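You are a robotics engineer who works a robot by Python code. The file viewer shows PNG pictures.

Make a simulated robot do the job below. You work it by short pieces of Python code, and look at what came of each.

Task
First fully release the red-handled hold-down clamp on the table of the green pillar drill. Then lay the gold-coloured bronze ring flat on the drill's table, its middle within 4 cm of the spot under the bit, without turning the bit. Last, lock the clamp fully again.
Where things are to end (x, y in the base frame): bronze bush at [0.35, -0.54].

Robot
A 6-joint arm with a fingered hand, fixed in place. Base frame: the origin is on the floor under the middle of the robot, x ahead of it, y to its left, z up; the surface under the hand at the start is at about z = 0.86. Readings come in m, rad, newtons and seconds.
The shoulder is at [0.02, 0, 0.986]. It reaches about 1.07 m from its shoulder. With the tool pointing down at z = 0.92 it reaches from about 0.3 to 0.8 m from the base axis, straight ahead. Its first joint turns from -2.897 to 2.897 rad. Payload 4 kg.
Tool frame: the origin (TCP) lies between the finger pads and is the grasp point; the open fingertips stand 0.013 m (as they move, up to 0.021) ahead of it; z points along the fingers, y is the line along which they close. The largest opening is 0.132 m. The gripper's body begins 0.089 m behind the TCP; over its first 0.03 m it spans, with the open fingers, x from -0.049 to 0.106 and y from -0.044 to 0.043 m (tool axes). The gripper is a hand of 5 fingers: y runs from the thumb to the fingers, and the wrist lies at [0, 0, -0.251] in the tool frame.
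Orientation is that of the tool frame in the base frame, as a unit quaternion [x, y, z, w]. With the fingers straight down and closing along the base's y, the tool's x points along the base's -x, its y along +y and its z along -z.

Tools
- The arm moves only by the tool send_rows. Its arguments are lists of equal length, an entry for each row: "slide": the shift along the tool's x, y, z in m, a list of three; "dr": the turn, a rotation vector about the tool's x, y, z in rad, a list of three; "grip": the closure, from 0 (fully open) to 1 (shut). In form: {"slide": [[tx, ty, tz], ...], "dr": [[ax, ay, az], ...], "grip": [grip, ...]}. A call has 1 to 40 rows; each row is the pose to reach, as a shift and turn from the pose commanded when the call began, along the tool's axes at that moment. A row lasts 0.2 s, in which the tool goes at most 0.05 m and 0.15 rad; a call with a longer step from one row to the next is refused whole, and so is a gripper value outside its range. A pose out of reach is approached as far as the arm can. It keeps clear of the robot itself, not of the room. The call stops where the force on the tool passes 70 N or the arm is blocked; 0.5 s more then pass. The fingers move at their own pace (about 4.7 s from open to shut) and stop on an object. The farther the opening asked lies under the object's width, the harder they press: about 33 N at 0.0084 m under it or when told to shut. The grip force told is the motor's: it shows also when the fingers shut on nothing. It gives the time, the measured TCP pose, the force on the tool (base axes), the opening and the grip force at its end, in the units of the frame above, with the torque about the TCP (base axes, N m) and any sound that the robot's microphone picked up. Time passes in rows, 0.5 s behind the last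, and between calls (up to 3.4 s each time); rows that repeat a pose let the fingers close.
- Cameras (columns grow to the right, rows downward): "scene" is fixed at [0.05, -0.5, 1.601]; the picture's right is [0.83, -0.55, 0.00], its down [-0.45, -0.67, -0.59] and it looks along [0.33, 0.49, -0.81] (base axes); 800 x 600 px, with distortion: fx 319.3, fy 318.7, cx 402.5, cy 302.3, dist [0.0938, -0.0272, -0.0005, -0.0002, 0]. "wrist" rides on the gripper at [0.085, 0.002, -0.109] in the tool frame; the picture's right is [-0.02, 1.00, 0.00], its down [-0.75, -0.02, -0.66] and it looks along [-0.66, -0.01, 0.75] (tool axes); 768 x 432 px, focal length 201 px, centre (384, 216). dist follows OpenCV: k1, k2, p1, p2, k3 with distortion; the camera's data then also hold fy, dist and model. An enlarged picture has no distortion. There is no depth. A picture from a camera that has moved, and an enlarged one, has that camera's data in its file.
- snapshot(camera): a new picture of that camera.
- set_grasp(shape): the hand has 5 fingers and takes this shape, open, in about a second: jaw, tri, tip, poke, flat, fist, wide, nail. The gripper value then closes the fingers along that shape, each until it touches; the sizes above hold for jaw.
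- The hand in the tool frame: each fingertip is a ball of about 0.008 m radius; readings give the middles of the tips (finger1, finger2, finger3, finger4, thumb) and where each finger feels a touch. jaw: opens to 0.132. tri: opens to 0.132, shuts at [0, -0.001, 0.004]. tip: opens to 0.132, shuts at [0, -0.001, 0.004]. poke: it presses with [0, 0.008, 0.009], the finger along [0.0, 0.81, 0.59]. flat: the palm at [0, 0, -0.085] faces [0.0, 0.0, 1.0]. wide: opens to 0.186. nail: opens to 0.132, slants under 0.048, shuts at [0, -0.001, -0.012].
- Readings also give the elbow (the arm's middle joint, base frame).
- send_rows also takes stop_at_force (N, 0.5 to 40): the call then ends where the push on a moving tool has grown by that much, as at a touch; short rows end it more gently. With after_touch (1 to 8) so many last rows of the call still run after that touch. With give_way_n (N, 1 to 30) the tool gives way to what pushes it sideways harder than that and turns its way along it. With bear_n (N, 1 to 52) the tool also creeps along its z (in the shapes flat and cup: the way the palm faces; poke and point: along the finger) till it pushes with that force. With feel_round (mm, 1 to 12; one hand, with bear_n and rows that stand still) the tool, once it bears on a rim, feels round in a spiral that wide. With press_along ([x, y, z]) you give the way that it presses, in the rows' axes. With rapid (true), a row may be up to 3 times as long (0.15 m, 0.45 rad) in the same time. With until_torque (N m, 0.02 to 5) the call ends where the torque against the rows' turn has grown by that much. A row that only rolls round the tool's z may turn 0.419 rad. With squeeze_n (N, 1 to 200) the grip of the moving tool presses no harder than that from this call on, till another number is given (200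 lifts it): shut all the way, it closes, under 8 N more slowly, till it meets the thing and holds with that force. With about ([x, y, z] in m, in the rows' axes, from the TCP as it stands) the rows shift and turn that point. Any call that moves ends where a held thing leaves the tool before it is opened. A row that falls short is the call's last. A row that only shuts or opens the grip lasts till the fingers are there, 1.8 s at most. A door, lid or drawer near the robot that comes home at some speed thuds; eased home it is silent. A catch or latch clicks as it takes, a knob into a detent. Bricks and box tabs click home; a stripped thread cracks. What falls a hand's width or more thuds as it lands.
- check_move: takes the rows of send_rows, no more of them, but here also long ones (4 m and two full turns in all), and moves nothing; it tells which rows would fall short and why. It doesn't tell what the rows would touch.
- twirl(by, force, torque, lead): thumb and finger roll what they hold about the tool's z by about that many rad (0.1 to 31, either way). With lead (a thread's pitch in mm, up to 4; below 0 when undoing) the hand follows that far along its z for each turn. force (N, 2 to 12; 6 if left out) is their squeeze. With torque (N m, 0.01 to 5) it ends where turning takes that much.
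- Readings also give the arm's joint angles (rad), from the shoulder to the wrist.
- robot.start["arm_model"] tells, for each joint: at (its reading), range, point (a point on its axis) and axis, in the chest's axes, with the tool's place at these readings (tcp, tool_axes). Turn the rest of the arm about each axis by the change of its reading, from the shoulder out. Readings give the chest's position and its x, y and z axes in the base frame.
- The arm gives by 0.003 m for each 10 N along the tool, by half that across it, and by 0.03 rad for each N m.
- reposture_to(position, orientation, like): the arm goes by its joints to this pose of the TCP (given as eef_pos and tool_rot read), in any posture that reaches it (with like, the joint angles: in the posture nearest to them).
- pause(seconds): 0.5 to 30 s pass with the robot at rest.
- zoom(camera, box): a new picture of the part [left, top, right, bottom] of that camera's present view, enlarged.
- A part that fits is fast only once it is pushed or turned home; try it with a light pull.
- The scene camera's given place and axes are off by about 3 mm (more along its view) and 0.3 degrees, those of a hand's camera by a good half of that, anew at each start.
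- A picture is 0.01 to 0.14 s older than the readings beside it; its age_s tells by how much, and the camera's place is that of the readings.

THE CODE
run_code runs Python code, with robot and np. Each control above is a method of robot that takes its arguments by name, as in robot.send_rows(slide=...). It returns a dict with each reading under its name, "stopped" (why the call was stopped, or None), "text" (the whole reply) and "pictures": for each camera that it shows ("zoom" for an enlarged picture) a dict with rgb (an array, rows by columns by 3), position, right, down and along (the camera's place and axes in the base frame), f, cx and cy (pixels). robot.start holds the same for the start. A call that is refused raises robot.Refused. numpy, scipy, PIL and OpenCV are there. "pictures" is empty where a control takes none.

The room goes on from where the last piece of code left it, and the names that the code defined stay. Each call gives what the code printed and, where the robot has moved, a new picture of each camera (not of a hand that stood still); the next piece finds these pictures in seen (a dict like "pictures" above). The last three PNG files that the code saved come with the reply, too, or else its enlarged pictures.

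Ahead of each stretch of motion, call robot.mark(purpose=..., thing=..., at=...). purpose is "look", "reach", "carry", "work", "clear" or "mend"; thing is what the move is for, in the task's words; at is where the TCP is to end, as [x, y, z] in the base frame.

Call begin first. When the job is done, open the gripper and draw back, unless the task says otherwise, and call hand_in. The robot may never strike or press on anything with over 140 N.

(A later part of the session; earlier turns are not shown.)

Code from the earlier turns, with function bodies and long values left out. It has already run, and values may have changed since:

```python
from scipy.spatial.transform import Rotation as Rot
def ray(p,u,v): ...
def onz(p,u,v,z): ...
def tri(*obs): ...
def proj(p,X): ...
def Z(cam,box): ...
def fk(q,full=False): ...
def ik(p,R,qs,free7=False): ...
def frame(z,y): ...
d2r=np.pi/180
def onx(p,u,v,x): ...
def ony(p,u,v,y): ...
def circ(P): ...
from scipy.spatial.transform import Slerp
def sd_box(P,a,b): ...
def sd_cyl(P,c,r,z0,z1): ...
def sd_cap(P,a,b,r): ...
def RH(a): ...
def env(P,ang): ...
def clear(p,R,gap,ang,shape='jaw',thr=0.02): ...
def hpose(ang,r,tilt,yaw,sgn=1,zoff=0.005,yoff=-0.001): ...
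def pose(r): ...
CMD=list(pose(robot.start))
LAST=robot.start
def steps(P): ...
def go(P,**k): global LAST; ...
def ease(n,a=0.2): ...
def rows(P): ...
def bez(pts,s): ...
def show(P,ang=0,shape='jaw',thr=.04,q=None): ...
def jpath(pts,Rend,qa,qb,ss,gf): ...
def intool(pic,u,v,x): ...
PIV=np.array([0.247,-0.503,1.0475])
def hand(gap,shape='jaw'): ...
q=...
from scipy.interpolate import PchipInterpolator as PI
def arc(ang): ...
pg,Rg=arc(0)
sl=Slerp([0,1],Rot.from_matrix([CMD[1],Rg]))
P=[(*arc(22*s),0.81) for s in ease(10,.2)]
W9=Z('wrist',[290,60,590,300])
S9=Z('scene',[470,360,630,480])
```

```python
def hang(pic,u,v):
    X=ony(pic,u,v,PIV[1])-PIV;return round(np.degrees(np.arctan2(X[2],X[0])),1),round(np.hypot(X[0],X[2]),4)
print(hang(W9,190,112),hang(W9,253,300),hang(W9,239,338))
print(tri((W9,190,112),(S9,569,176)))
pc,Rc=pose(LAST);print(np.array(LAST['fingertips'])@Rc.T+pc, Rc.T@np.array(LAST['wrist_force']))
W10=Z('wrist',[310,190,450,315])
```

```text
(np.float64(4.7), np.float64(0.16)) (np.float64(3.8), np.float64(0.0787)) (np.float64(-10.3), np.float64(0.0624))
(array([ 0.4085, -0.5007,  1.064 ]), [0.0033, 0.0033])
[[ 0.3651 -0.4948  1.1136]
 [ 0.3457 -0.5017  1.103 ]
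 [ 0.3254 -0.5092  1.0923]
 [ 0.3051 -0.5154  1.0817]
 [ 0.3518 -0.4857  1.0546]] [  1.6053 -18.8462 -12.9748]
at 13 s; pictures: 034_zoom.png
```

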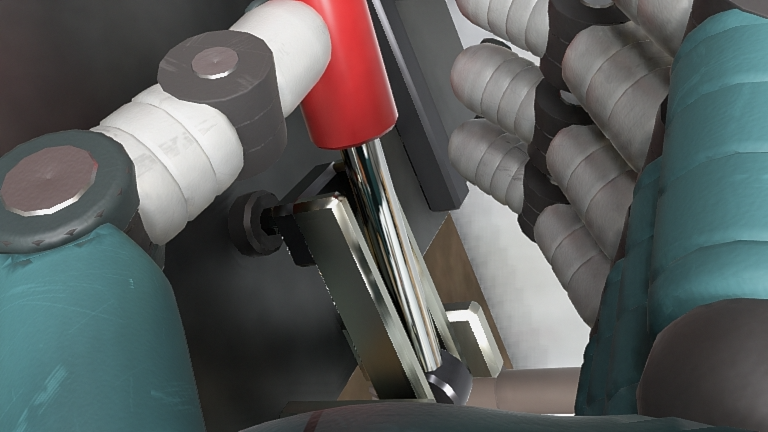

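```python
def tpose(ang,r,tilt,yaw,dy,gap=.022,below=.0202):
    R=RH(ang)@Rot.from_rotvec([tilt*d2r,0,0]).as_matrix()@Rot.from_rotvec([0,0,yaw*d2r]).as_matrix()@frame([0,-1,0],[0,0,1])
    return PIV+RH(ang)@np.array([r,dy,-below])-R@np.array([0,-gap/2-.0095,.003]),R
import itertools
for ang in (0,10,18,25,32,40,48):
    res=[]
    for tilt,yaw in itertools.product((5,10,15,20,25),(-10,0,10,20)):
        p,R=tpose(ang,.125,tilt,yaw,0);q,e=ik(p,R,LAST['joint angles'])
        if e>1e-4 or q[4]>1.35: continue
        for rr in (.1,.11,.12,.13,.14,.15):
            p,R=tpose(ang,rr,tilt,yaw,0);c=clear(p,R,.022,ang,thr=1)
            res.append((round(min(c['bit'],c['chuck'],c['table']+.003),4),rr,tilt,yaw,round(q[4],2),c['bit'],c['chuck'],c['table']))
    res.sort(reverse=True);print(ang)
    for rr in (.1,.12,.14,.15): print('   ',[tuple(map(float,x)) for x in res if x[1]==rr][:2])
```

```text
0
    [(0.0069, 0.1, 25.0, 0.0, 0.91, 0.0147, 0.0381, 0.0039), (0.0066, 0.1, 25.0, 10.0, 0.72, 0.0155, 0.0379, 0.0036)]
    [(0.0069, 0.12, 25.0, 0.0, 0.91, 0.0135, 0.0377, 0.0039), (0.0066, 0.12, 25.0, 10.0, 0.72, 0.0123, 0.0367, 0.0036)]
    [(0.0069, 0.14, 25.0, 0.0, 0.91, 0.013, 0.0375, 0.0039), (0.0066, 0.14, 25.0, 10.0, 0.72, 0.0101, 0.0355, 0.0036)]
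    [(0.0069, 0.15, 25.0, 0.0, 0.91, 0.016, 0.0386, 0.0039), (0.0066, 0.15, 25.0, 10.0, 0.72, 0.013, 0.0355, 0.0036)]
10
    [(0.0119, 0.1, 15.0, 10.0, 0.93, 0.0119, 0.032, 0.0108), (0.0118, 0.1, 15.0, 20.0, 0.71, 0.012, 0.0332, 0.0088)]
    [(0.0141, 0.12, 10.0, -10.0, 1.26, 0.0141, 0.0347, 0.0127), (0.0119, 0.12, 10.0, 0.0, 1.18, 0.0119, 0.0349, 0.0114)]
    [(0.0182, 0.14, 10.0, -10.0, 1.26, 0.0182, 0.0357, 0.0162), (0.0147, 0.14, 15.0, -10.0, 1.16, 0.0147, 0.0323, 0.0206)]
    [(0.0189, 0.15, 10.0, -10.0, 1.26, 0.0189, 0.0367, 0.0179), (0.0156, 0.15, 15.0, -10.0, 1.16, 0.0156, 0.0328, 0.0224)]
18
    [(0.0176, 0.1, 5.0, 10.0, 1.29, 0.0176, 0.0244, 0.0158), (0.0165, 0.1, 10.0, 20.0, 1.02, 0.0165, 0.0253, 0.0167)]
    [(0.0187, 0.12, 5.0, -10.0, 1.31, 0.0187, 0.0214, 0.0272), (0.0161, 0.12, 5.0, 0.0, 1.29, 0.0161, 0.0224, 0.0247)]
    [(0.0204, 0.14, 5.0, -10.0, 1.31, 0.0204, 0.0234, 0.0334), (0.0174, 0.14, 10.0, -10.0, 1.21, 0.0174, 0.0211, 0.0375)]
    [(0.0216, 0.15, 5.0, -10.0, 1.31, 0.0216, 0.0232, 0.0364), (0.018, 0.15, 10.0, -10.0, 1.21, 0.018, 0.0218, 0.0406)]
25
    [(0.0122, 0.1, 10.0, 20.0, 1.09, 0.0174, 0.0122, 0.0209), (0.0104, 0.1, 5.0, 10.0, 1.3, 0.0189, 0.0104, 0.0223)]
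    [(0.0086, 0.12, 5.0, 10.0, 1.3, 0.0164, 0.0086, 0.0306), (0.0085, 0.12, 10.0, 20.0, 1.09, 0.0106, 0.0085, 0.0293)]
    [(0.0097, 0.14, 5.0, 0.0, 1.27, 0.016, 0.0097, 0.0481), (0.0094, 0.14, 5.0, -10.0, 1.28, 0.0179, 0.0094, 0.052)]
    [(0.0082, 0.15, 5.0, -10.0, 1.28, 0.0209, 0.0082, 0.0563), (0.0077, 0.15, 10.0, -10.0, 1.17, 0.0181, 0.0077, 0.0602)]
32
    [(0.0073, 0.1, 10.0, 20.0, 1.2, 0.0213, 0.0073, 0.0251), (0.0047, 0.1, 5.0, 10.0, 1.32, 0.0217, 0.0047, 0.0283)]
    [(0.0006, 0.12, 5.0, 10.0, 1.32, 0.0176, 0.0006, 0.0388), (-0.0005, 0.12, 10.0, 20.0, 1.2, 0.0162, -0.0005, 0.0357)]
    [(0.0012, 0.14, 5.0, -10.0, 1.24, 0.0183, 0.0012, 0.0703), (-0.0012, 0.14, 10.0, -10.0, 1.13, 0.0147, -0.0012, 0.0741)]
    [(0.0007, 0.15, 5.0, -10.0, 1.24, 0.0177, 0.0007, 0.0756), (-0.0012, 0.15, 5.0, 0.0, 1.25, 0.0158, -0.0012, 0.0651)]
40
    [(0.0068, 0.1, 5.0, 10.0, 1.34, 0.0253, 0.0068, 0.0353), (0.0058, 0.1, 15.0, 20.0, 0.9, 0.0252, 0.0058, 0.0352)]
    [(0.004, 0.12, 5.0, 10.0, 1.34, 0.0228, 0.004, 0.048), (0.0006, 0.12, 10.0, 10.0, 1.13, 0.0193, 0.0006, 0.0541)]
    [(0.0007, 0.14, 5.0, 10.0, 1.34, 0.02, 0.0007, 0.0608), (-0.0016, 0.14, 5.0, 0.0, 1.23, 0.0221, -0.0016, 0.073)]
    [(0.0001, 0.15, 5.0, 0.0, 1.23, 0.0208, 0.0001, 0.0793), (-0.0019, 0.15, 5.0, 10.0, 1.34, 0.0194, -0.0019, 0.0672)]
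48
    [(0.0145, 0.1, 15.0, 20.0, 1.1, 0.0285, 0.0145, 0.0388), (0.0125, 0.1, 10.0, 10.0, 1.16, 0.0285, 0.0125, 0.0474)]
    [(0.0066, 0.12, 15.0, 20.0, 1.1, 0.0238, 0.0066, 0.0535), (0.0042, 0.12, 10.0, 10.0, 1.16, 0.0238, 0.0042, 0.0621)]
    [(0.001, 0.14, 10.0, 10.0, 1.16, 0.0238, 0.001, 0.077), (-0.0002, 0.14, 15.0, 20.0, 1.1, 0.0238, -0.0002, 0.0683)]
    [(-0.0007, 0.15, 5.0, 0.0, 1.21, 0.0261, -0.0007, 0.0926), (-0.0017, 0.15, 10.0, 10.0, 1.16, 0.0261, -0.0017, 0.0844)]
at 13 s; pictures: none, as the robot has not moved
```

```python
def G(gap): return 1-gap/.1325
pA,RA=hpose(2.5,.118,27,15,1,zoff=.004)
sl=Slerp([0,1],Rot.from_matrix([CMD[1],RA]))
P1=[(bez([CMD[0],(CMD[0]+pA)/2+[0,.004,0],pA],s),sl(s).as_matrix(),G(.031)) for s in ease(7,.3)]
show(P1,thr=.015)
print(clear(pA,RA,.031,5),(np.array([0,-.025,.003])@RA.T+pA)-PIV)
for dy,gap,b in ((.008,.028,.0215),(.003,.025,.0215),(-.002,.023,.021)):
    p,R=tpose(0,.12,26,15,dy,gap,b);print(p,clear(p,R,gap,0))
def arc2(ang):
    return tpose(ang,PI([0,16,32,130],[.12,.118,.101,.101])(ang),PI([0,12,25,40,60,100,130],[26,14,12,13,14,5,0])(ang),PI([0,25,40,100,130],[15,19,19,-15,-20])(ang),PI([0,18,30,130],[-.002,-.003,0.001,0.001])(ang),.023,.0205)
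q=np.array(LAST['joint angles'])
for ang in (0,3,6,9,12,16,20,24,28,32,36,40,45,50,60,70,80,90,100):
    p,R=arc2(ang);q,e=ik(p,R,q);print(ang,q.round(2),round(e,4),clear(p,R,.023,ang))
```

```text
0 [ 0.341 -0.499  1.086] [ 0.78  0.23  0.    2.4   0.52 -0.78  0.92] 0.0 {'chuck': 0.0147, 'handle': -0.0008}
1 [ 0.344 -0.499  1.081] [ 0.76  0.23  0.    2.38  0.52 -0.71  0.88] 0.0 {'handle': -0.004}
2 [ 0.349 -0.498  1.075] [ 0.75  0.23  0.    2.35  0.52 -0.62  0.82] 0.0 {'bit': 0.0134, 'handle': -0.0067}
3 [ 0.354 -0.498  1.068] [ 0.73  0.23  0.    2.32  0.52 -0.53  0.76] 0.0 {'bit': 0.0101, 'handle': -0.0064, 'carm': 0.0146}
4 [ 0.359 -0.499  1.061] [ 0.71  0.24  0.    2.28  0.53 -0.45  0.71] 0.0 {'table': 0.013, 'bit': 0.008, 'handle': -0.0036, 'carm': 0.0128}
5 [ 0.363 -0.5    1.057] [ 0.7   0.25  0.    2.26  0.54 -0.39  0.67] 0.0 {'table': 0.01, 'bit': 0.0089, 'handle': -0.0007, 'carm': 0.0131}
6 [ 0.364 -0.5    1.055] [ 0.69  0.25  0.    2.25  0.55 -0.36  0.66] 0.0 {'table': 0.009, 'bit': 0.0097, 'handle': 0.0003, 'carm': 0.0136}
(np.float64(0.00821086628750791), 0.07838647366920619) 0.07838647366920617
{'table': 0.0089, 'bit': 0.0097, 'handle': 0.0003, 'carm': 0.0115, 'pad': 0.0157} [ 0.1185  0.0118 -0.0158]
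[ 0.3662 -0.5027  1.0484] {'table': 0.0029, 'bit': 0.0138, 'handle': 0.0036, 'carm': 0.0134, 'pad': 0.0181}
[ 0.3662 -0.507   1.047 ] {'table': 0.0029, 'bit': 0.012, 'handle': 0.0024, 'carm': 0.0131, 'pad': 0.018}
[ 0.3662 -0.5116  1.0466] {'table': 0.0034, 'bit': 0.0093, 'handle': 0.0018, 'carm': 0.0135, 'pad': 0.019}
0 [ 0.7   0.29  0.    2.22  0.57 -0.37  0.63] 0.0 {'table': 0.0039, 'bit': 0.0091, 'handle': 0.0013, 'carm': 0.0138, 'pad': 0.0193}
3 [ 0.69  0.3   0.    2.27  0.62 -0.5   0.71] 0.0 {'table': 0.0057, 'bit': 0.0071, 'handle': 0.0013, 'carm': 0.0137, 'pad': 0.0193}
6 [ 0.67  0.32  0.    2.31  0.68 -0.62  0.81] 0.0 {'table': 0.008, 'bit': 0.0039, 'handle': 0.0014, 'carm': 0.0137, 'pad': 0.0193}
9 [ 0.66  0.34  0.    2.34  0.75 -0.71  0.91] 0.0 {'table': 0.011, 'bit': 0.0033, 'handle': 0.0014, 'carm': 0.0136, 'pad': 0.0191}
12 [ 0.66  0.35  0.    2.36  0.8  -0.77  1.  ] 0.0 {'table': 0.0152, 'bit': 0.0031, 'handle': 0.0014, 'carm': 0.0133, 'pad': 0.0189}
16 [ 0.67  0.36  0.    2.37  0.84 -0.83  1.1 ] 0.0 {'bit': 0.0035, 'handle': 0.0014, 'carm': 0.0128, 'pad': 0.0185}
20 [ 0.67  0.37  0.    2.4   0.89 -0.89  1.21] 0.0 {'bit': 0.0069, 'chuck': 0.0154, 'handle': 0.0014, 'carm': 0.0104, 'pad': 0.0167}
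24 [ 0.68  0.38  0.    2.42  0.96 -0.94  1.35] 0.0 {'bit': 0.0138, 'chuck': 0.0122, 'handle': 0.0012, 'carm': 0.0062, 'pad': 0.0132}
28 [ 0.68  0.39  0.    2.45  1.04 -0.98  1.49] 0.0 {'bit': 0.0165, 'chuck': 0.0077, 'handle': 0.0012, 'carm': 0.003, 'pad': 0.0105}
32 [ 0.68  0.4   0.    2.46  1.1  -1.01  1.62] 0.0 {'bit': 0.02, 'chuck': 0.0058, 'handle': 0.0012, 'carm': 0.0022, 'pad': 0.01}
36 [ 0.69  0.4   0.    2.47  1.15 -1.03  1.74] 0.0 {'chuck': 0.0057, 'handle': 0.0012, 'carm': 0.0023, 'pad': 0.01}
40 [ 0.69  0.42  0.    2.49  1.24 -1.05  1.89] 0.0 {'chuck': 0.0072, 'handle': 0.0012, 'carm': 0.0023, 'pad': 0.01}
45 [ 0.69  0.44  0.    2.5   1.34 -1.06  2.08] 0.0 {'chuck': 0.0112, 'handle': 0.0012, 'carm': 0.0022, 'pad': 0.0098}
50 [ 0.69  0.43  0.    2.5   1.36 -1.04  2.18] 0.0 {'chuck': 0.017, 'handle': 0.0012, 'carm': 0.0018, 'pad': 0.0096}
60 [ 0.68  0.35  0.    2.49  1.22 -0.95  2.17] 0.0 {'handle': 0.0012, 'carm': 0.0008, 'pad': 0.009}
70 [ 0.68  0.25  0.    2.46  1.06 -0.8   2.14] 0.0 {'handle': 0.0012, 'carm': 0.0015, 'pad': 0.0095}
80 [ 0.69  0.17  0.    2.42  0.93 -0.63  2.15] 0.0 {'handle': 0.0012, 'carm': 0.0029, 'pad': 0.0109}
90 [ 0.73  0.09  0.    2.39  0.81 -0.5   2.2 ] 0.0 {'handle': 0.0011, 'carm': 0.0038, 'pad': 0.0118}
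100 [ 0.8   0.04  0.    2.39  0.7  -0.45  2.28] 0.0 {'handle': 0.001, 'carm': 0.004, 'pad': 0.012}
at 13 s; pictures: none, as the robot has not moved
```

```python
pA,RA=hpose(2.5,.122,27,7,1,zoff=.004,yoff=0)
sl=Slerp([0,1],Rot.from_matrix([CMD[1],RA]))
P1=[(bez([CMD[0],CMD[0]+[.003,.012,-.012],pA+[-.004,.005,.004],pA],s),sl(s).as_matrix(),G(.031)) for s in ease(7,.3)]
show(P1,ang=4,thr=.015)
def arc2(ang):
    return tpose(ang,PI([0,16,31,130],[.123,.12,.100,.100])(ang),PI([0,12,25,40,60,100,130],[26,14,12,13,14,5,0])(ang),PI([0,14,30,38,100,130],[5,3,19,19,-15,-20])(ang),PI([0,18,30,130],[-.002,-.003,0.002,0.002])(ang),.023,.0205)
q=np.array(LAST['joint angles'])
for ang in (0,3,6,9,12,16,20,24,28,32,36,40,45,50):
    p,R=arc2(ang);q,e=ik(p,R,q);print(ang,q.round(2),round(e,4),clear(p,R,.023,ang))
```

```text
0 [ 0.34  -0.498  1.086] [ 0.77  0.23  0.    2.4   0.54 -0.77  0.94] 0.0 {'handle': -0.0056}
1 [ 0.343 -0.495  1.08 ] [ 0.73  0.23  0.    2.38  0.58 -0.68  0.93] 0.0 {'handle': -0.0046}
2 [ 0.35  -0.493  1.072] [ 0.68  0.24  0.    2.34  0.63 -0.56  0.9 ] 0.0 {'handle': -0.0013, 'carm': 0.0115}
3 [ 0.357 -0.494  1.064] [ 0.64  0.26  0.    2.29  0.67 -0.44  0.86] 0.0 {'table': 0.0143, 'bit': 0.0141, 'handle': 0.0027, 'carm': 0.0086}
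4 [ 0.364 -0.497  1.058] [ 0.61  0.29  0.    2.23  0.71 -0.32  0.8 ] 0.0 {'table': 0.0106, 'bit': 0.012, 'handle': 0.0032, 'carm': 0.0109}
5 [ 0.368 -0.499  1.055] [ 0.59  0.3   0.    2.19  0.73 -0.24  0.76] 0.0 {'table': 0.0093, 'bit': 0.0121, 'handle': 0.0018, 'carm': 0.0135}
6 [ 0.368 -0.499  1.055] [ 0.59  0.31  0.    2.17  0.74 -0.21  0.74] 0.0 {'table': 0.0092, 'bit': 0.0121, 'handle': 0.001, 'carm': 0.0143}
(np.float64(0.010747207664879771), 0.09551690610140699) 0.09551690610140699
0 [ 0.58  0.36  0.    2.13  0.79 -0.18  0.72] 0.0 {'table': 0.0045, 'bit': 0.0112, 'handle': 0.0012, 'carm': 0.0157, 'pad': 0.0198}
3 [ 0.55  0.38  0.    2.16  0.87 -0.26  0.83] 0.0 {'table': 0.007, 'bit': 0.0088, 'handle': 0.0013, 'carm': 0.0154, 'pad': 0.0195}
6 [ 0.53  0.4   0.    2.19  0.94 -0.32  0.93] 0.0 {'table': 0.01, 'bit': 0.0052, 'handle': 0.0014, 'carm': 0.0148, 'pad': 0.0192}
9 [ 0.52  0.41  0.    2.21  1.   -0.36  1.03] 0.0 {'table': 0.0138, 'bit': 0.0052, 'handle': 0.0014, 'carm': 0.0143, 'pad': 0.0189}
12 [ 0.52  0.41  0.    2.22  1.03 -0.39  1.1 ] 0.0 {'table': 0.0187, 'bit': 0.0054, 'handle': 0.0014, 'carm': 0.0137, 'pad': 0.0184}
16 [ 0.52  0.4   0.    2.24  1.04 -0.44  1.18] 0.0 {'bit': 0.0062, 'chuck': 0.0198, 'handle': 0.0014, 'carm': 0.0126, 'pad': 0.0176}
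20 [ 0.56  0.38  0.    2.31  1.02 -0.59  1.26] 0.0 {'bit': 0.0092, 'chuck': 0.0142, 'handle': 0.0014, 'carm': 0.0095, 'pad': 0.0151}
24 [ 0.62  0.37  0.    2.39  1.01 -0.79  1.37] 0.0 {'bit': 0.013, 'chuck': 0.0114, 'handle': 0.0012, 'carm': 0.0046, 'pad': 0.0116}
28 [ 0.67  0.39  0.    2.45  1.05 -0.96  1.5 ] 0.0 {'bit': 0.0177, 'chuck': 0.0078, 'handle': 0.0011, 'carm': 0.0018, 'pad': 0.0097}
32 [ 0.68  0.4   0.    2.47  1.11 -1.01  1.63] 0.0 {'chuck': 0.0068, 'handle': 0.0011, 'carm': 0.0015, 'pad': 0.0095}
36 [ 0.68  0.41  0.    2.48  1.17 -1.03  1.76] 0.0 {'chuck': 0.0068, 'handle': 0.0011, 'carm': 0.0015, 'pad': 0.0094}
40 [ 0.69  0.42  0.    2.49  1.25 -1.05  1.91] 0.0 {'chuck': 0.0084, 'handle': 0.0011, 'carm': 0.0016, 'pad': 0.0094}
45 [ 0.68  0.43  0.    2.5   1.33 -1.05  2.07] 0.0 {'chuck': 0.0122, 'handle': 0.0011, 'carm': 0.0013, 'pad': 0.0093}
50 [ 0.68  0.42  0.    2.5   1.33 -1.03  2.14] 0.0 {'chuck': 0.0178, 'handle': 0.0012, 'carm': 0.001, 'pad': 0.009}
at 13 s; pictures: none, as the robot has not moved
```

```python
robot.mark(purpose='mend',thing='red-handled hold-down clamp',at=arc2(0)[0].tolist())
r=go(P1)
W9=Z('wrist',[290,60,590,300]);S9=Z('scene',[470,360,630,480])
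for a in (0,5): print(a,proj(W9,PIV+RH(a)@np.array([.161,0,0])),proj(W9,PIV+RH(a)@np.array([.078,0,0])))
```

```text
time_s: 15.0
eef_pos: [0.3695, -0.5018, 1.0515]
tool_rot: [0.849, 0.018, 0.071, 0.523]
wrist_force: [0.1, -0.7, -0.6]
torque: [0.03, 0.01, 0.0]
finger_gap: 0.0298
finger_force: 0.1
shape: jaw
fingertips: [[0.0353, 0.0228, 0.0052], [0.0119, 0.023, 0.005], [-0.0125, 0.0237, 0.0044], [-0.0345, 0.0234, 0.005], [-0.0007, -0.026, 0.0027]]
joint angles: [0.588, 0.316, 0.0, 2.171, 0.74, -0.211, 0.75]
elbow: [0.1675, -0.1003, 1.4036]
joints allow a turn about the tool's z of: [2.269, -3.665]
chest position: [0.0001, -0.0002, 0.9849]
chest axes: [[1.0, 0.0, 0.0], [0.0, 1.0, 0.0], [0.0, 0.0, 1.0]]
err [ 0.0012 -0.0023 -0.0031] [-0.0019 -0.0034 -0.004 ]
0 [[261.8289 152.2645]] [[278.4533 338.4227]]
5 [[300.0622 156.844 ]] [[291.7956 342.9736]]
at 15 s; pictures: scene, wrist, 036_zoom.png, 037_zoom.png
```

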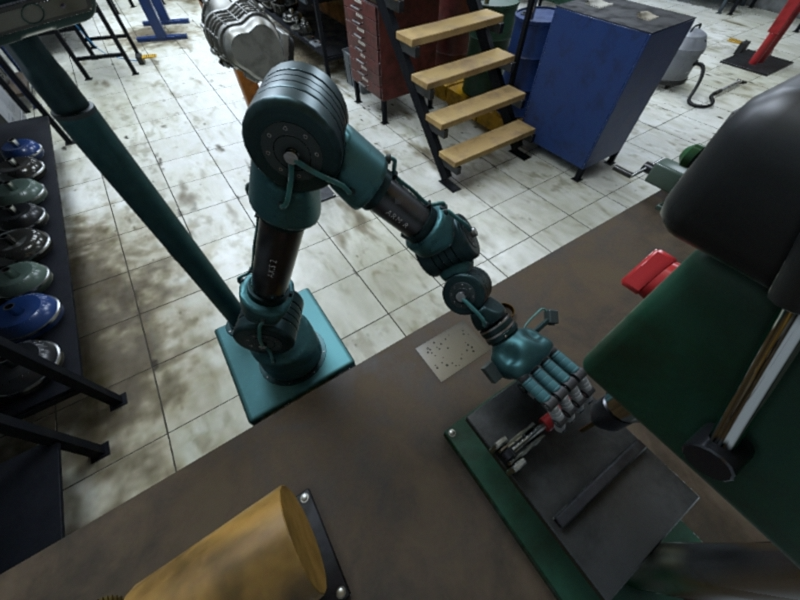

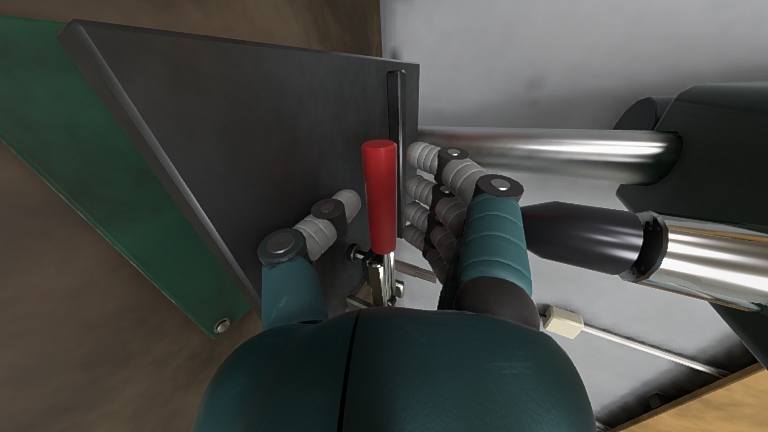

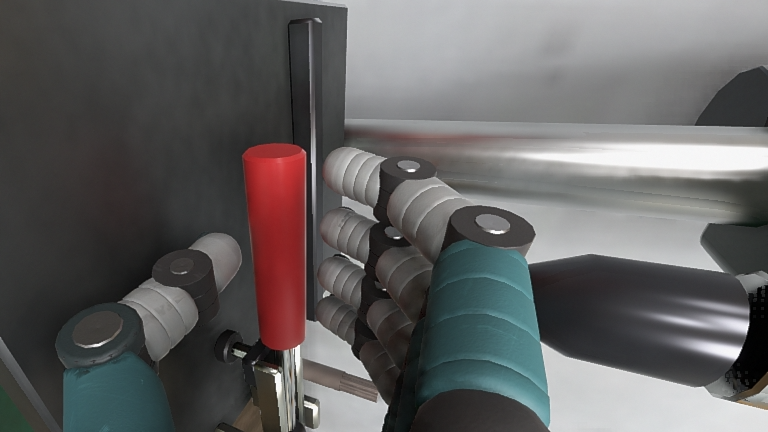

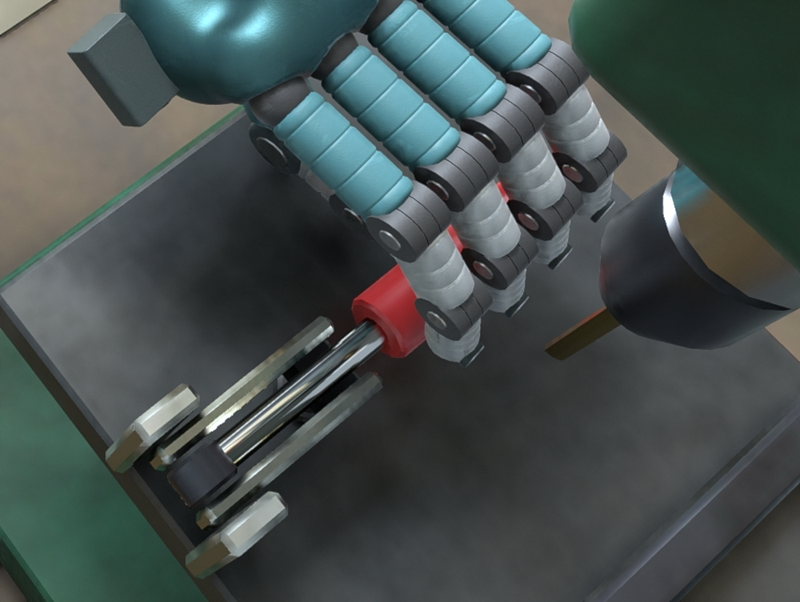

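```python
def sync():
    CMD[:]=list(pose(LAST))
sync()
pB,RB=arc2(0.7)
sl=Slerp([0,1],Rot.from_matrix([CMD[1],RB]))
P=[(CMD[0]+(pB-CMD[0])*s,sl(s).as_matrix(),G(.023)) for s in (.15,.45,.78,1)]
P+=[(*arc2(a),G(.023)) for a in (2,4,6,8,10,12,14,16,18,19.5,20)]
show(P,ang=[1.5]*4+[2,4,6,8,10,12,14,16,18,19.5,20],thr=.012)
robot.mark(purpose='work',thing='red-handled hold-down clamp',at=arc2(90)[0].tolist())
r=go(P,stop_at_force=38)
W9=Z('wrist',[290,60,590,300]);S9=Z('scene',[470,360,630,480])
for a in (5,10,15,20): print(a,proj(W9,PIV+RH(a)@np.array([.161,0,0])),proj(W9,PIV+RH(a)@np.array([.078,0,0])))
```

```text
0 [ 0.37  -0.503  1.051] [ 0.59  0.32  0.    2.17  0.75 -0.21  0.75] 0.0 {'table': 0.0088, 'handle': 0.0014}
1 [ 0.37  -0.506  1.05 ] [ 0.58  0.34  0.    2.16  0.77 -0.21  0.75] 0.0 {'table': 0.0075, 'handle': 0.0016}
2 [ 0.37  -0.509  1.049] [ 0.58  0.35  0.    2.15  0.8  -0.2   0.75] 0.0 {'table': 0.006, 'bit': 0.012, 'handle': 0.0022}
3 [ 0.37  -0.511  1.049] [ 0.57  0.36  0.    2.14  0.81 -0.2   0.75] 0.0 {'table': 0.0051, 'bit': 0.0107, 'handle': 0.0029}
4 [ 0.37  -0.511  1.052] [ 0.56  0.37  0.    2.15  0.85 -0.23  0.79] 0.0 {'table': 0.0061, 'bit': 0.0099, 'handle': 0.0013}
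5 [ 0.369 -0.51   1.056] [ 0.55  0.38  0.    2.17  0.9  -0.28  0.86] 0.0 {'table': 0.0079, 'bit': 0.0074, 'handle': 0.0013}
6 [ 0.369 -0.509  1.061] [ 0.53  0.4   0.    2.19  0.94 -0.32  0.93] 0.0 {'table': 0.01, 'bit': 0.0052, 'handle': 0.0013}
7 [ 0.368 -0.509  1.065] [ 0.52  0.41  0.    2.2   0.99 -0.35  1.  ] 0.0 {'bit': 0.0052, 'handle': 0.0014}
8 [ 0.367 -0.508  1.069] [ 0.52  0.41  0.    2.21  1.02 -0.38  1.06] 0.0 {'bit': 0.0053, 'handle': 0.0014}
9 [ 0.365 -0.508  1.073] [ 0.52  0.41  0.    2.22  1.03 -0.39  1.1 ] 0.0 {'bit': 0.0054, 'handle': 0.0014}
10 [ 0.364 -0.508  1.077] [ 0.52  0.41  0.    2.23  1.04 -0.41  1.14] 0.0 {'bit': 0.0057, 'handle': 0.0014}
11 [ 0.362 -0.508  1.081] [ 0.52  0.4   0.    2.24  1.04 -0.44  1.18] 0.0 {'bit': 0.0062, 'handle': 0.0014}
12 [ 0.359 -0.508  1.085] [ 0.54  0.39  0.    2.27  1.03 -0.5   1.22] 0.0 {'bit': 0.007, 'handle': 0.0014, 'carm': 0.0115}
13 [ 0.356 -0.507  1.087] [ 0.56  0.38  0.    2.3   1.02 -0.56  1.25] 0.0 {'bit': 0.0085, 'handle': 0.0013, 'carm': 0.01}
14 [ 0.355 -0.507  1.088] [ 0.56  0.38  0.    2.31  1.02 -0.59  1.26] 0.0 {'bit': 0.0092, 'handle': 0.0013, 'carm': 0.0095}
(np.float64(0.004569225927813324), 0.05593602863881518) 0.0559478887861287
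time_s: 18.5
eef_pos: [0.3571, -0.504, 1.0891]
tool_rot: [0.756, -0.063, 0.19, 0.623]
wrist_force: [5.6, 1.9, -5.6]
torque: [0.03, -0.02, -0.02]
finger_gap: 0.0223
finger_force: 0.0
shape: jaw
fingertips: [[0.0356, 0.0196, 0.0056], [0.0123, 0.0185, 0.0049], [-0.0121, 0.0201, 0.0054], [-0.0359, 0.0198, 0.0059], [0.0002, -0.0183, 0.0018]]
touch: [-, -, -, -, [0.0006, -0.0103, 0.0016]]
joint angles: [0.557, 0.372, 0.0, 2.313, 1.019, -0.583, 1.264]
elbow: [0.191, -0.1089, 1.3953]
joints allow a turn about the tool's z of: [1.745, -4.189]
chest position: [0.0002, -0.0002, 0.9849]
chest axes: [[1.0, 0.0, -0.0002], [0.0, 1.0, 0.0], [0.0002, 0.0, 1.0]]
err [0.0019 0.0032 0.0015] [0.0002 0.001  0.005 ]
5 [[154.3969 151.0617]] [[234.4848 335.0126]]
10 [[189.7454 143.0628]] [[248.2499 334.4708]]
15 [[228.6801 138.4384]] [[262.6589 334.9461]]
20 [[270.5942 137.6245]] [[277.5393 336.466 ]]
at 19 s; pictures: scene, wrist, 040_zoom.png, 041_zoom.png
```

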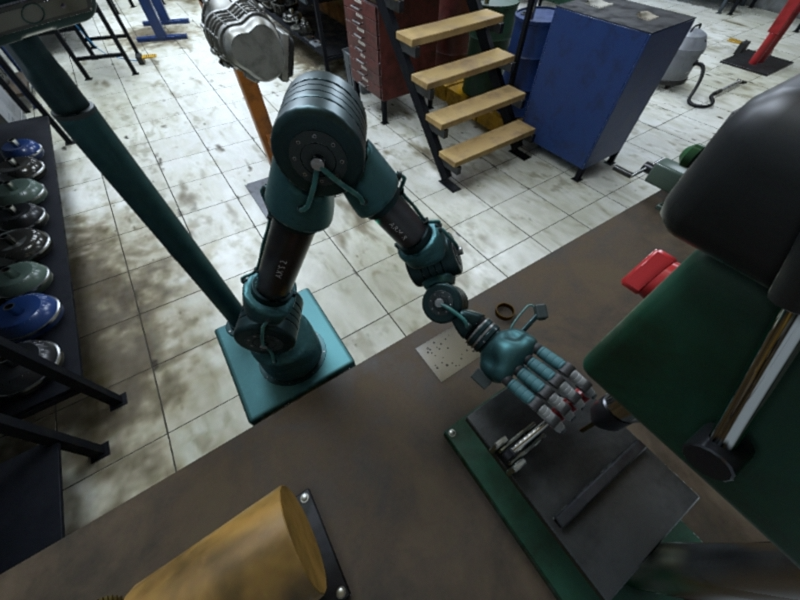

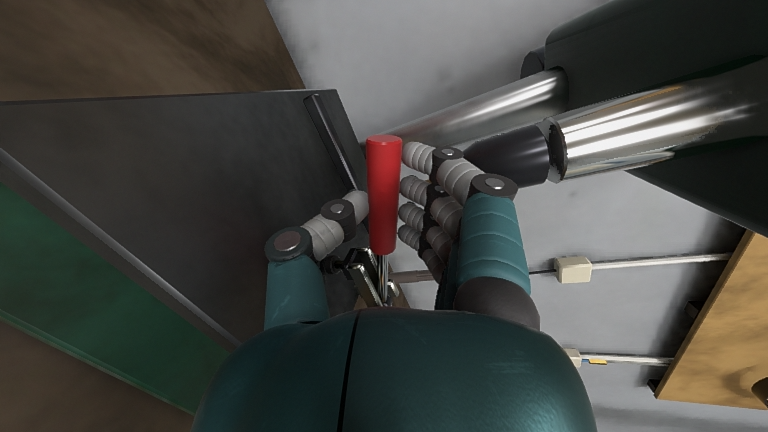

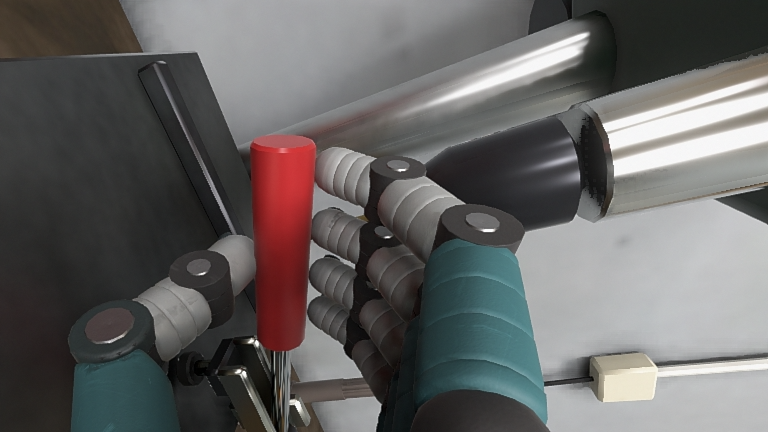

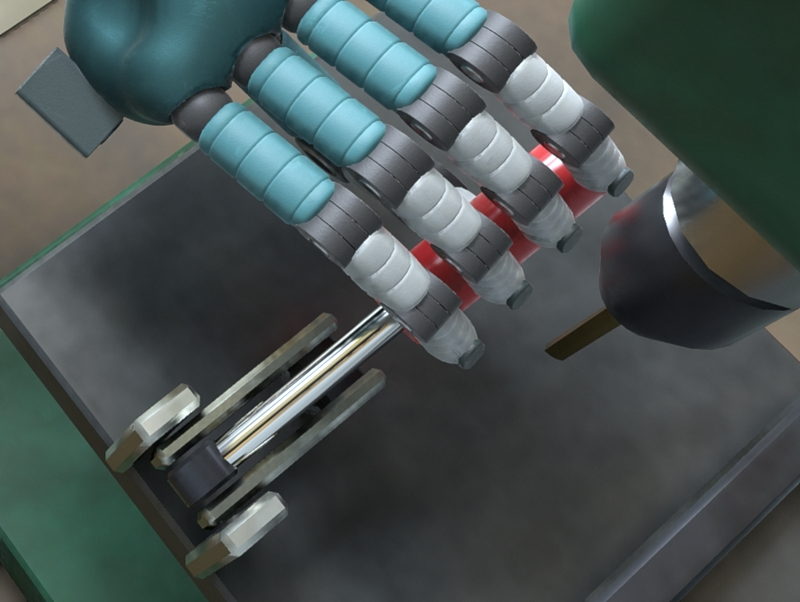

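```python
import re,ast
def cmdoff():
    c=robot.check_move(slide=[[0,0,0]],dr=[[0,0,0]],grip=[0.8])
    t=np.array(ast.literal_eval(re.search(r'\[\[.*\]\]',c['text']).group(0)))
    ft=np.array(LAST['fingertips'])
    pc,Rc=pose(LAST)
    a=(t-(ft@CMD[1].T+CMD[0])).mean(0);b=(t-(ft@Rc.T+pc)).mean(0)
    print('vs my CMD',a,'vs measured',b);return a
a=cmdoff()
```

```text
vs my CMD [-0.0008  0.0019  0.0026] vs measured [-0.0027 -0.0013  0.001 ]
at 19 s; pictures: scene, wrist
```

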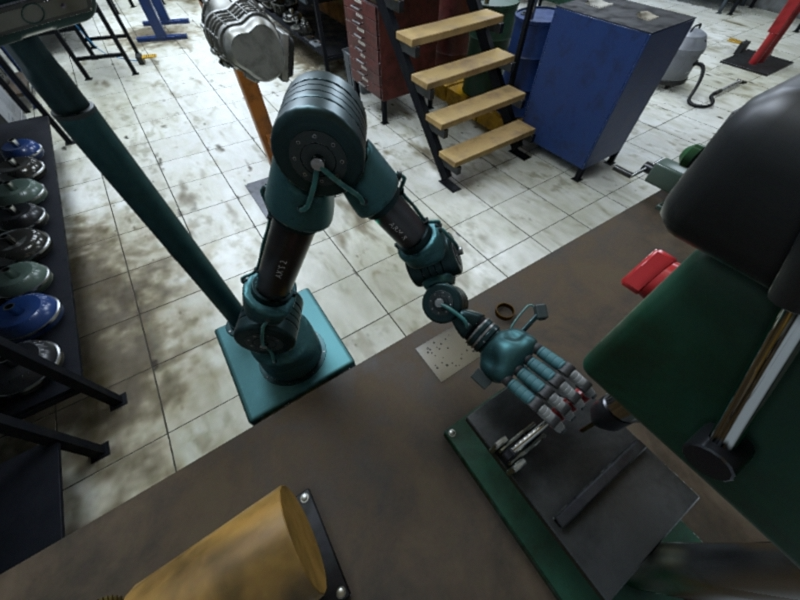

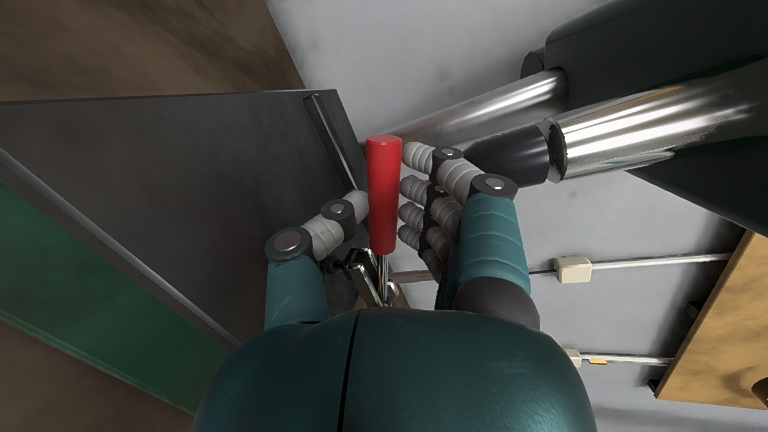

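```python
CMD[0]=CMD[0]+np.array([-0.001,0.0021,0.0028])
def arc3(ang):
    return tpose(ang,PI([20,31,130],[.117,.101,.103])(ang),PI([20,30,45,65,100,130],[12,13,15,14,6,0])(ang),PI([20,30,38,100,130],[7,18,18,-15,-20])(ang),PI([20,30,45,60,130],[0,.002,.002,-.002,-.002])(ang),.023,.0205)
A=[22.5,24,26,28,30.5,33]+list(np.arange(36,109,3.))
P=[(*arc3(a),G(.023)) for a in A]
show(P,ang=A,thr=.012)
r=go(P,stop_at_force=12)
W9=Z('wrist',[240,60,540,320]);S9=Z('scene',[450,340,650,490])
X=pose(LAST)[0]-PIV;print(np.degrees(np.arctan2(X[2],X[0])))
```

```text
0 [ 0.35  -0.504  1.091] [ 0.59  0.37  0.    2.36  1.01 -0.69  1.32] 0.0 {'handle': 0.0012, 'carm': 0.0066}
1 [ 0.346 -0.504  1.092] [ 0.62  0.36  0.    2.39  1.   -0.77  1.35] 0.0 {'handle': 0.0012, 'carm': 0.0047, 'pad': 0.0114}
2 [ 0.341 -0.503  1.094] [ 0.65  0.36  0.    2.42  0.99 -0.86  1.39] 0.0 {'chuck': 0.0094, 'handle': 0.0012, 'carm': 0.0028, 'pad': 0.0102}
3 [ 0.337 -0.503  1.096] [ 0.67  0.36  0.    2.44  0.99 -0.93  1.44] 0.0 {'chuck': 0.0074, 'handle': 0.0011, 'carm': 0.0017, 'pad': 0.0095}
4 [ 0.333 -0.503  1.099] [ 0.68  0.37  0.    2.45  1.01 -0.97  1.5 ] 0.0 {'chuck': 0.0061, 'handle': 0.0011, 'carm': 0.0014, 'pad': 0.0093}
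5 [ 0.331 -0.503  1.102] [ 0.69  0.36  0.    2.46  1.01 -0.98  1.55] 0.0 {'chuck': 0.0053, 'handle': 0.0011, 'carm': 0.0014, 'pad': 0.0093}
6 [ 0.328 -0.503  1.107] [ 0.7   0.36  0.    2.46  1.02 -1.    1.61] 0.0 {'chuck': 0.0051, 'handle': 0.0011, 'carm': 0.0015, 'pad': 0.0092}
7 [ 0.324 -0.503  1.111] [ 0.71  0.36  0.    2.47  1.03 -1.02  1.67] 0.0 {'chuck': 0.0059, 'handle': 0.0012, 'carm': 0.0015, 'pad': 0.0092}
8 [ 0.321 -0.504  1.115] [ 0.71  0.36  0.    2.47  1.05 -1.04  1.74] 0.0 {'chuck': 0.0075, 'handle': 0.0012, 'carm': 0.0015, 'pad': 0.0091}
9 [ 0.317 -0.504  1.119] [ 0.71  0.36  0.    2.48  1.09 -1.04  1.83] 0.0 {'chuck': 0.0101, 'handle': 0.0012, 'carm': 0.0013, 'pad': 0.009}
10 [ 0.314 -0.504  1.122] [ 0.71  0.36  0.    2.48  1.12 -1.03  1.91] 0.0 {'handle': 0.0012, 'carm': 0.0013, 'pad': 0.0091}
11 [ 0.31  -0.505  1.126] [ 0.7   0.36  0.    2.48  1.14 -1.01  1.97] 0.0 {'handle': 0.0012, 'carm': 0.0016, 'pad': 0.0094}
12 [ 0.306 -0.506  1.129] [ 0.7   0.35  0.    2.48  1.14 -0.98  2.  ] 0.0 {'handle': 0.0012, 'carm': 0.002, 'pad': 0.0097}
13 [ 0.301 -0.507  1.132] [ 0.7   0.33  0.    2.47  1.12 -0.95  2.03] 0.0 {'handle': 0.0012, 'carm': 0.0021, 'pad': 0.01}
14 [ 0.297 -0.507  1.135] [ 0.7   0.31  0.    2.47  1.09 -0.92  2.04] 0.0 {'handle': 0.0013, 'carm': 0.0019, 'pad': 0.0099}
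15 [ 0.292 -0.507  1.137] [ 0.7   0.29  0.    2.46  1.06 -0.88  2.05] 0.0 {'handle': 0.0013, 'carm': 0.0016, 'pad': 0.0097}
16 [ 0.287 -0.507  1.14 ] [ 0.7   0.26  0.    2.45  1.03 -0.84  2.06] 0.0 {'handle': 0.0013, 'carm': 0.0014, 'pad': 0.0097}
17 [ 0.283 -0.507  1.142] [ 0.7   0.24  0.    2.44  0.99 -0.79  2.06] 0.0 {'handle': 0.0013, 'carm': 0.0015, 'pad': 0.0097}
18 [ 0.278 -0.507  1.144] [ 0.7   0.21  0.    2.44  0.95 -0.75  2.07] 0.0 {'handle': 0.0013, 'carm': 0.0018, 'pad': 0.0099}
19 [ 0.273 -0.507  1.145] [ 0.71  0.19  0.    2.43  0.92 -0.7   2.08] 0.0 {'handle': 0.0013, 'carm': 0.0022, 'pad': 0.0102}
20 [ 0.267 -0.506  1.147] [ 0.72  0.17  0.    2.42  0.89 -0.66  2.09] 0.0 {'handle': 0.0013, 'carm': 0.0026, 'pad': 0.0106}
21 [ 0.262 -0.506  1.148] [ 0.72  0.14  0.    2.41  0.86 -0.62  2.1 ] 0.0 {'handle': 0.0013, 'carm': 0.003, 'pad': 0.011}
22 [ 0.257 -0.506  1.149] [ 0.73  0.12  0.    2.4   0.83 -0.58  2.12] 0.0 {'handle': 0.0013, 'carm': 0.0033, 'pad': 0.0113}
23 [ 0.252 -0.505  1.149] [ 0.75  0.1   0.    2.39  0.8  -0.54  2.14] 0.0 {'handle': 0.0013, 'carm': 0.0035, 'pad': 0.0115}
24 [ 0.246 -0.505  1.149] [ 0.76  0.08  0.    2.39  0.76 -0.51  2.16] 0.0 {'handle': 0.0013, 'carm': 0.0037, 'pad': 0.0117}
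25 [ 0.241 -0.505  1.149] [ 0.78  0.07  0.    2.39  0.73 -0.49  2.18] 0.0 {'handle': 0.0013, 'carm': 0.0039, 'pad': 0.0119}
26 [ 0.236 -0.505  1.149] [ 0.8   0.05  0.    2.39  0.7  -0.47  2.2 ] 0.0 {'handle': 0.0013, 'carm': 0.0039, 'pad': 0.0119}
27 [ 0.23  -0.504  1.149] [ 0.82  0.04  0.    2.39  0.67 -0.47  2.23] 0.0 {'handle': 0.0013, 'carm': 0.004, 'pad': 0.012}
28 [ 0.225 -0.504  1.148] [ 0.84  0.03  0.    2.39  0.64 -0.47  2.26] 0.0 {'handle': 0.0013, 'carm': 0.004, 'pad': 0.012}
29 [ 0.22  -0.504  1.146] [ 0.87  0.02  0.    2.4   0.6  -0.47  2.29] 0.0 {'handle': 0.0013, 'carm': 0.004, 'pad': 0.012}
30 [ 0.215 -0.504  1.145] [ 0.89  0.01  0.    2.41  0.57 -0.48  2.32] 0.0 {'handle': 0.0013, 'carm': 0.004, 'pad': 0.012}
(np.float64(0.005379029427676482), 0.07587391213178837) 0.07587391213178837
time_s: 25.3
eef_pos: [0.2378, -0.5062, 1.1468]
tool_rot: [-0.554, 0.558, -0.5, -0.362]
wrist_force: [11.0, -2.2, -0.5]
torque: [0.01, 0.08, -0.09]
finger_gap: 0.0263
finger_force: 0.0
shape: jaw
fingertips: [[0.0349, 0.0195, 0.0053], [0.0123, 0.0185, 0.0049], [-0.0121, 0.0201, 0.0054], [-0.0359, 0.0198, 0.0059], [0.0001, -0.027, 0.0035]]
touch: [-, -, -, -, [0.0004, -0.0194, 0.0024]]
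joint angles: [0.806, 0.051, 0.0, 2.379, 0.672, -0.464, 2.239]
elbow: [0.0642, -0.0436, 1.4387]
joints allow a turn about the tool's z of: [0.698, -5.236]
chest position: [0.0003, -0.0003, 0.9849]
chest axes: [[1.0, 0.0, -0.0003], [0.0, 1.0, 0.0001], [0.0003, -0.0001, 1.0]]
heard: click
stopped in row 30: the force on the tool changed by as much as was asked; the commanded pose now lies on the row's line, as far along as the tool got
err [ 0.0232 -0.0025  0.0017] [-0.0409  0.1523  0.0307]
95.29325947796406
at 25 s; pictures: scene, wrist, 046_zoom.png, 047_zoom.png
```

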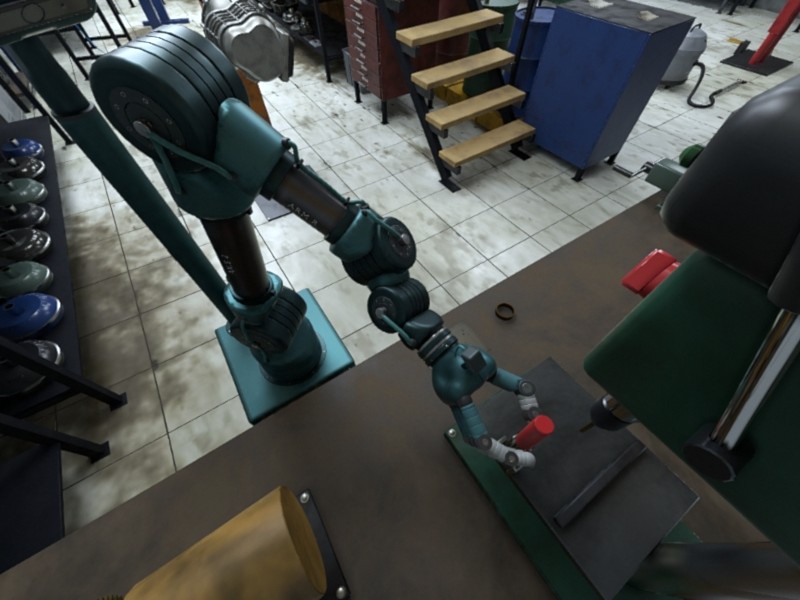

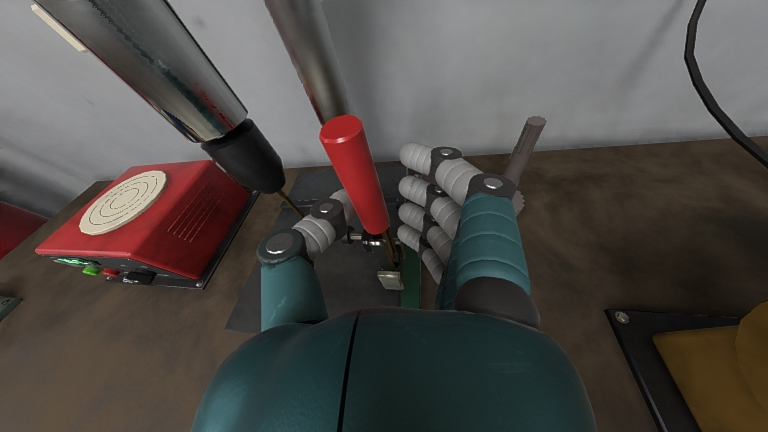

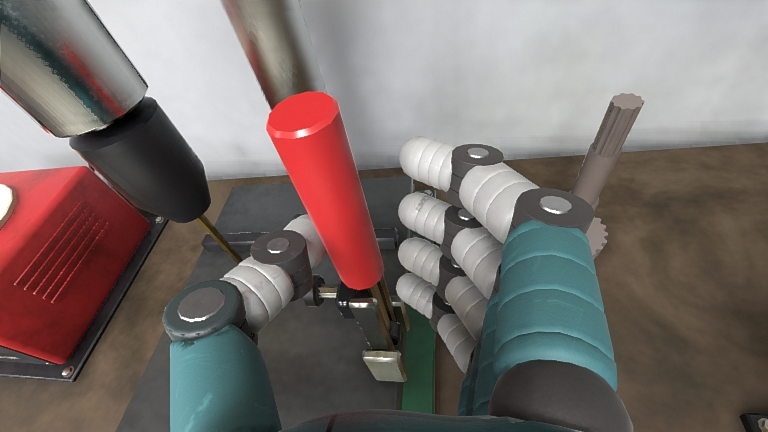

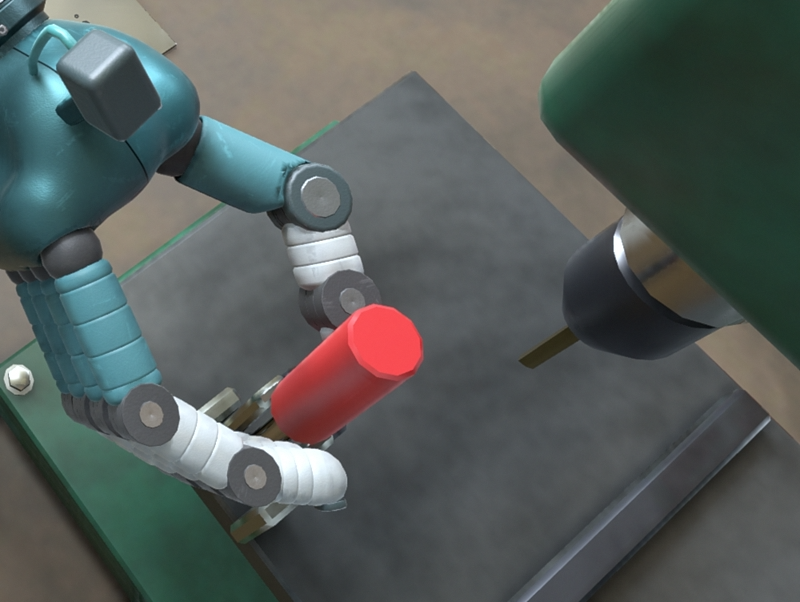

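```python
print('tip',tri((W9,303,114),(S9,385,341)),hang(W9,303,114),hang(S9,385,341))
print('pad',ony(W9,306,291,-.503))
a=cmdoff()
CMD[0]=CMD[0]+a
for aa in (94,96,98,100): print(aa,arc3(aa)[0]-CMD[0],Rot.from_matrix(arc3(aa)[1]@CMD[1].T).as_rotvec())
```

```text
tip (array([ 0.2462, -0.4999,  1.2095]), [0.0013, 0.0013]) (np.float64(90.2), np.float64(0.1597)) (np.float64(115.9), np.float64(4.7507))
pad [ 0.2815 -0.503   1.1084]
vs my CMD [-0.003   0.0013  0.0011] vs measured [-0.003   0.0013  0.0011]
94 [0.0044 0.0001 0.0015] [-0.0361  0.0846  0.0109]
96 [0.0008 0.0002 0.0012] [-0.0213  0.0515  0.0033]
98 [-0.0028  0.0004  0.0009] [-0.0084  0.0181 -0.0036]
100 [-0.0063  0.0006  0.0004] [ 0.0024 -0.0157 -0.0099]
at 25 s; pictures: scene, wrist
```

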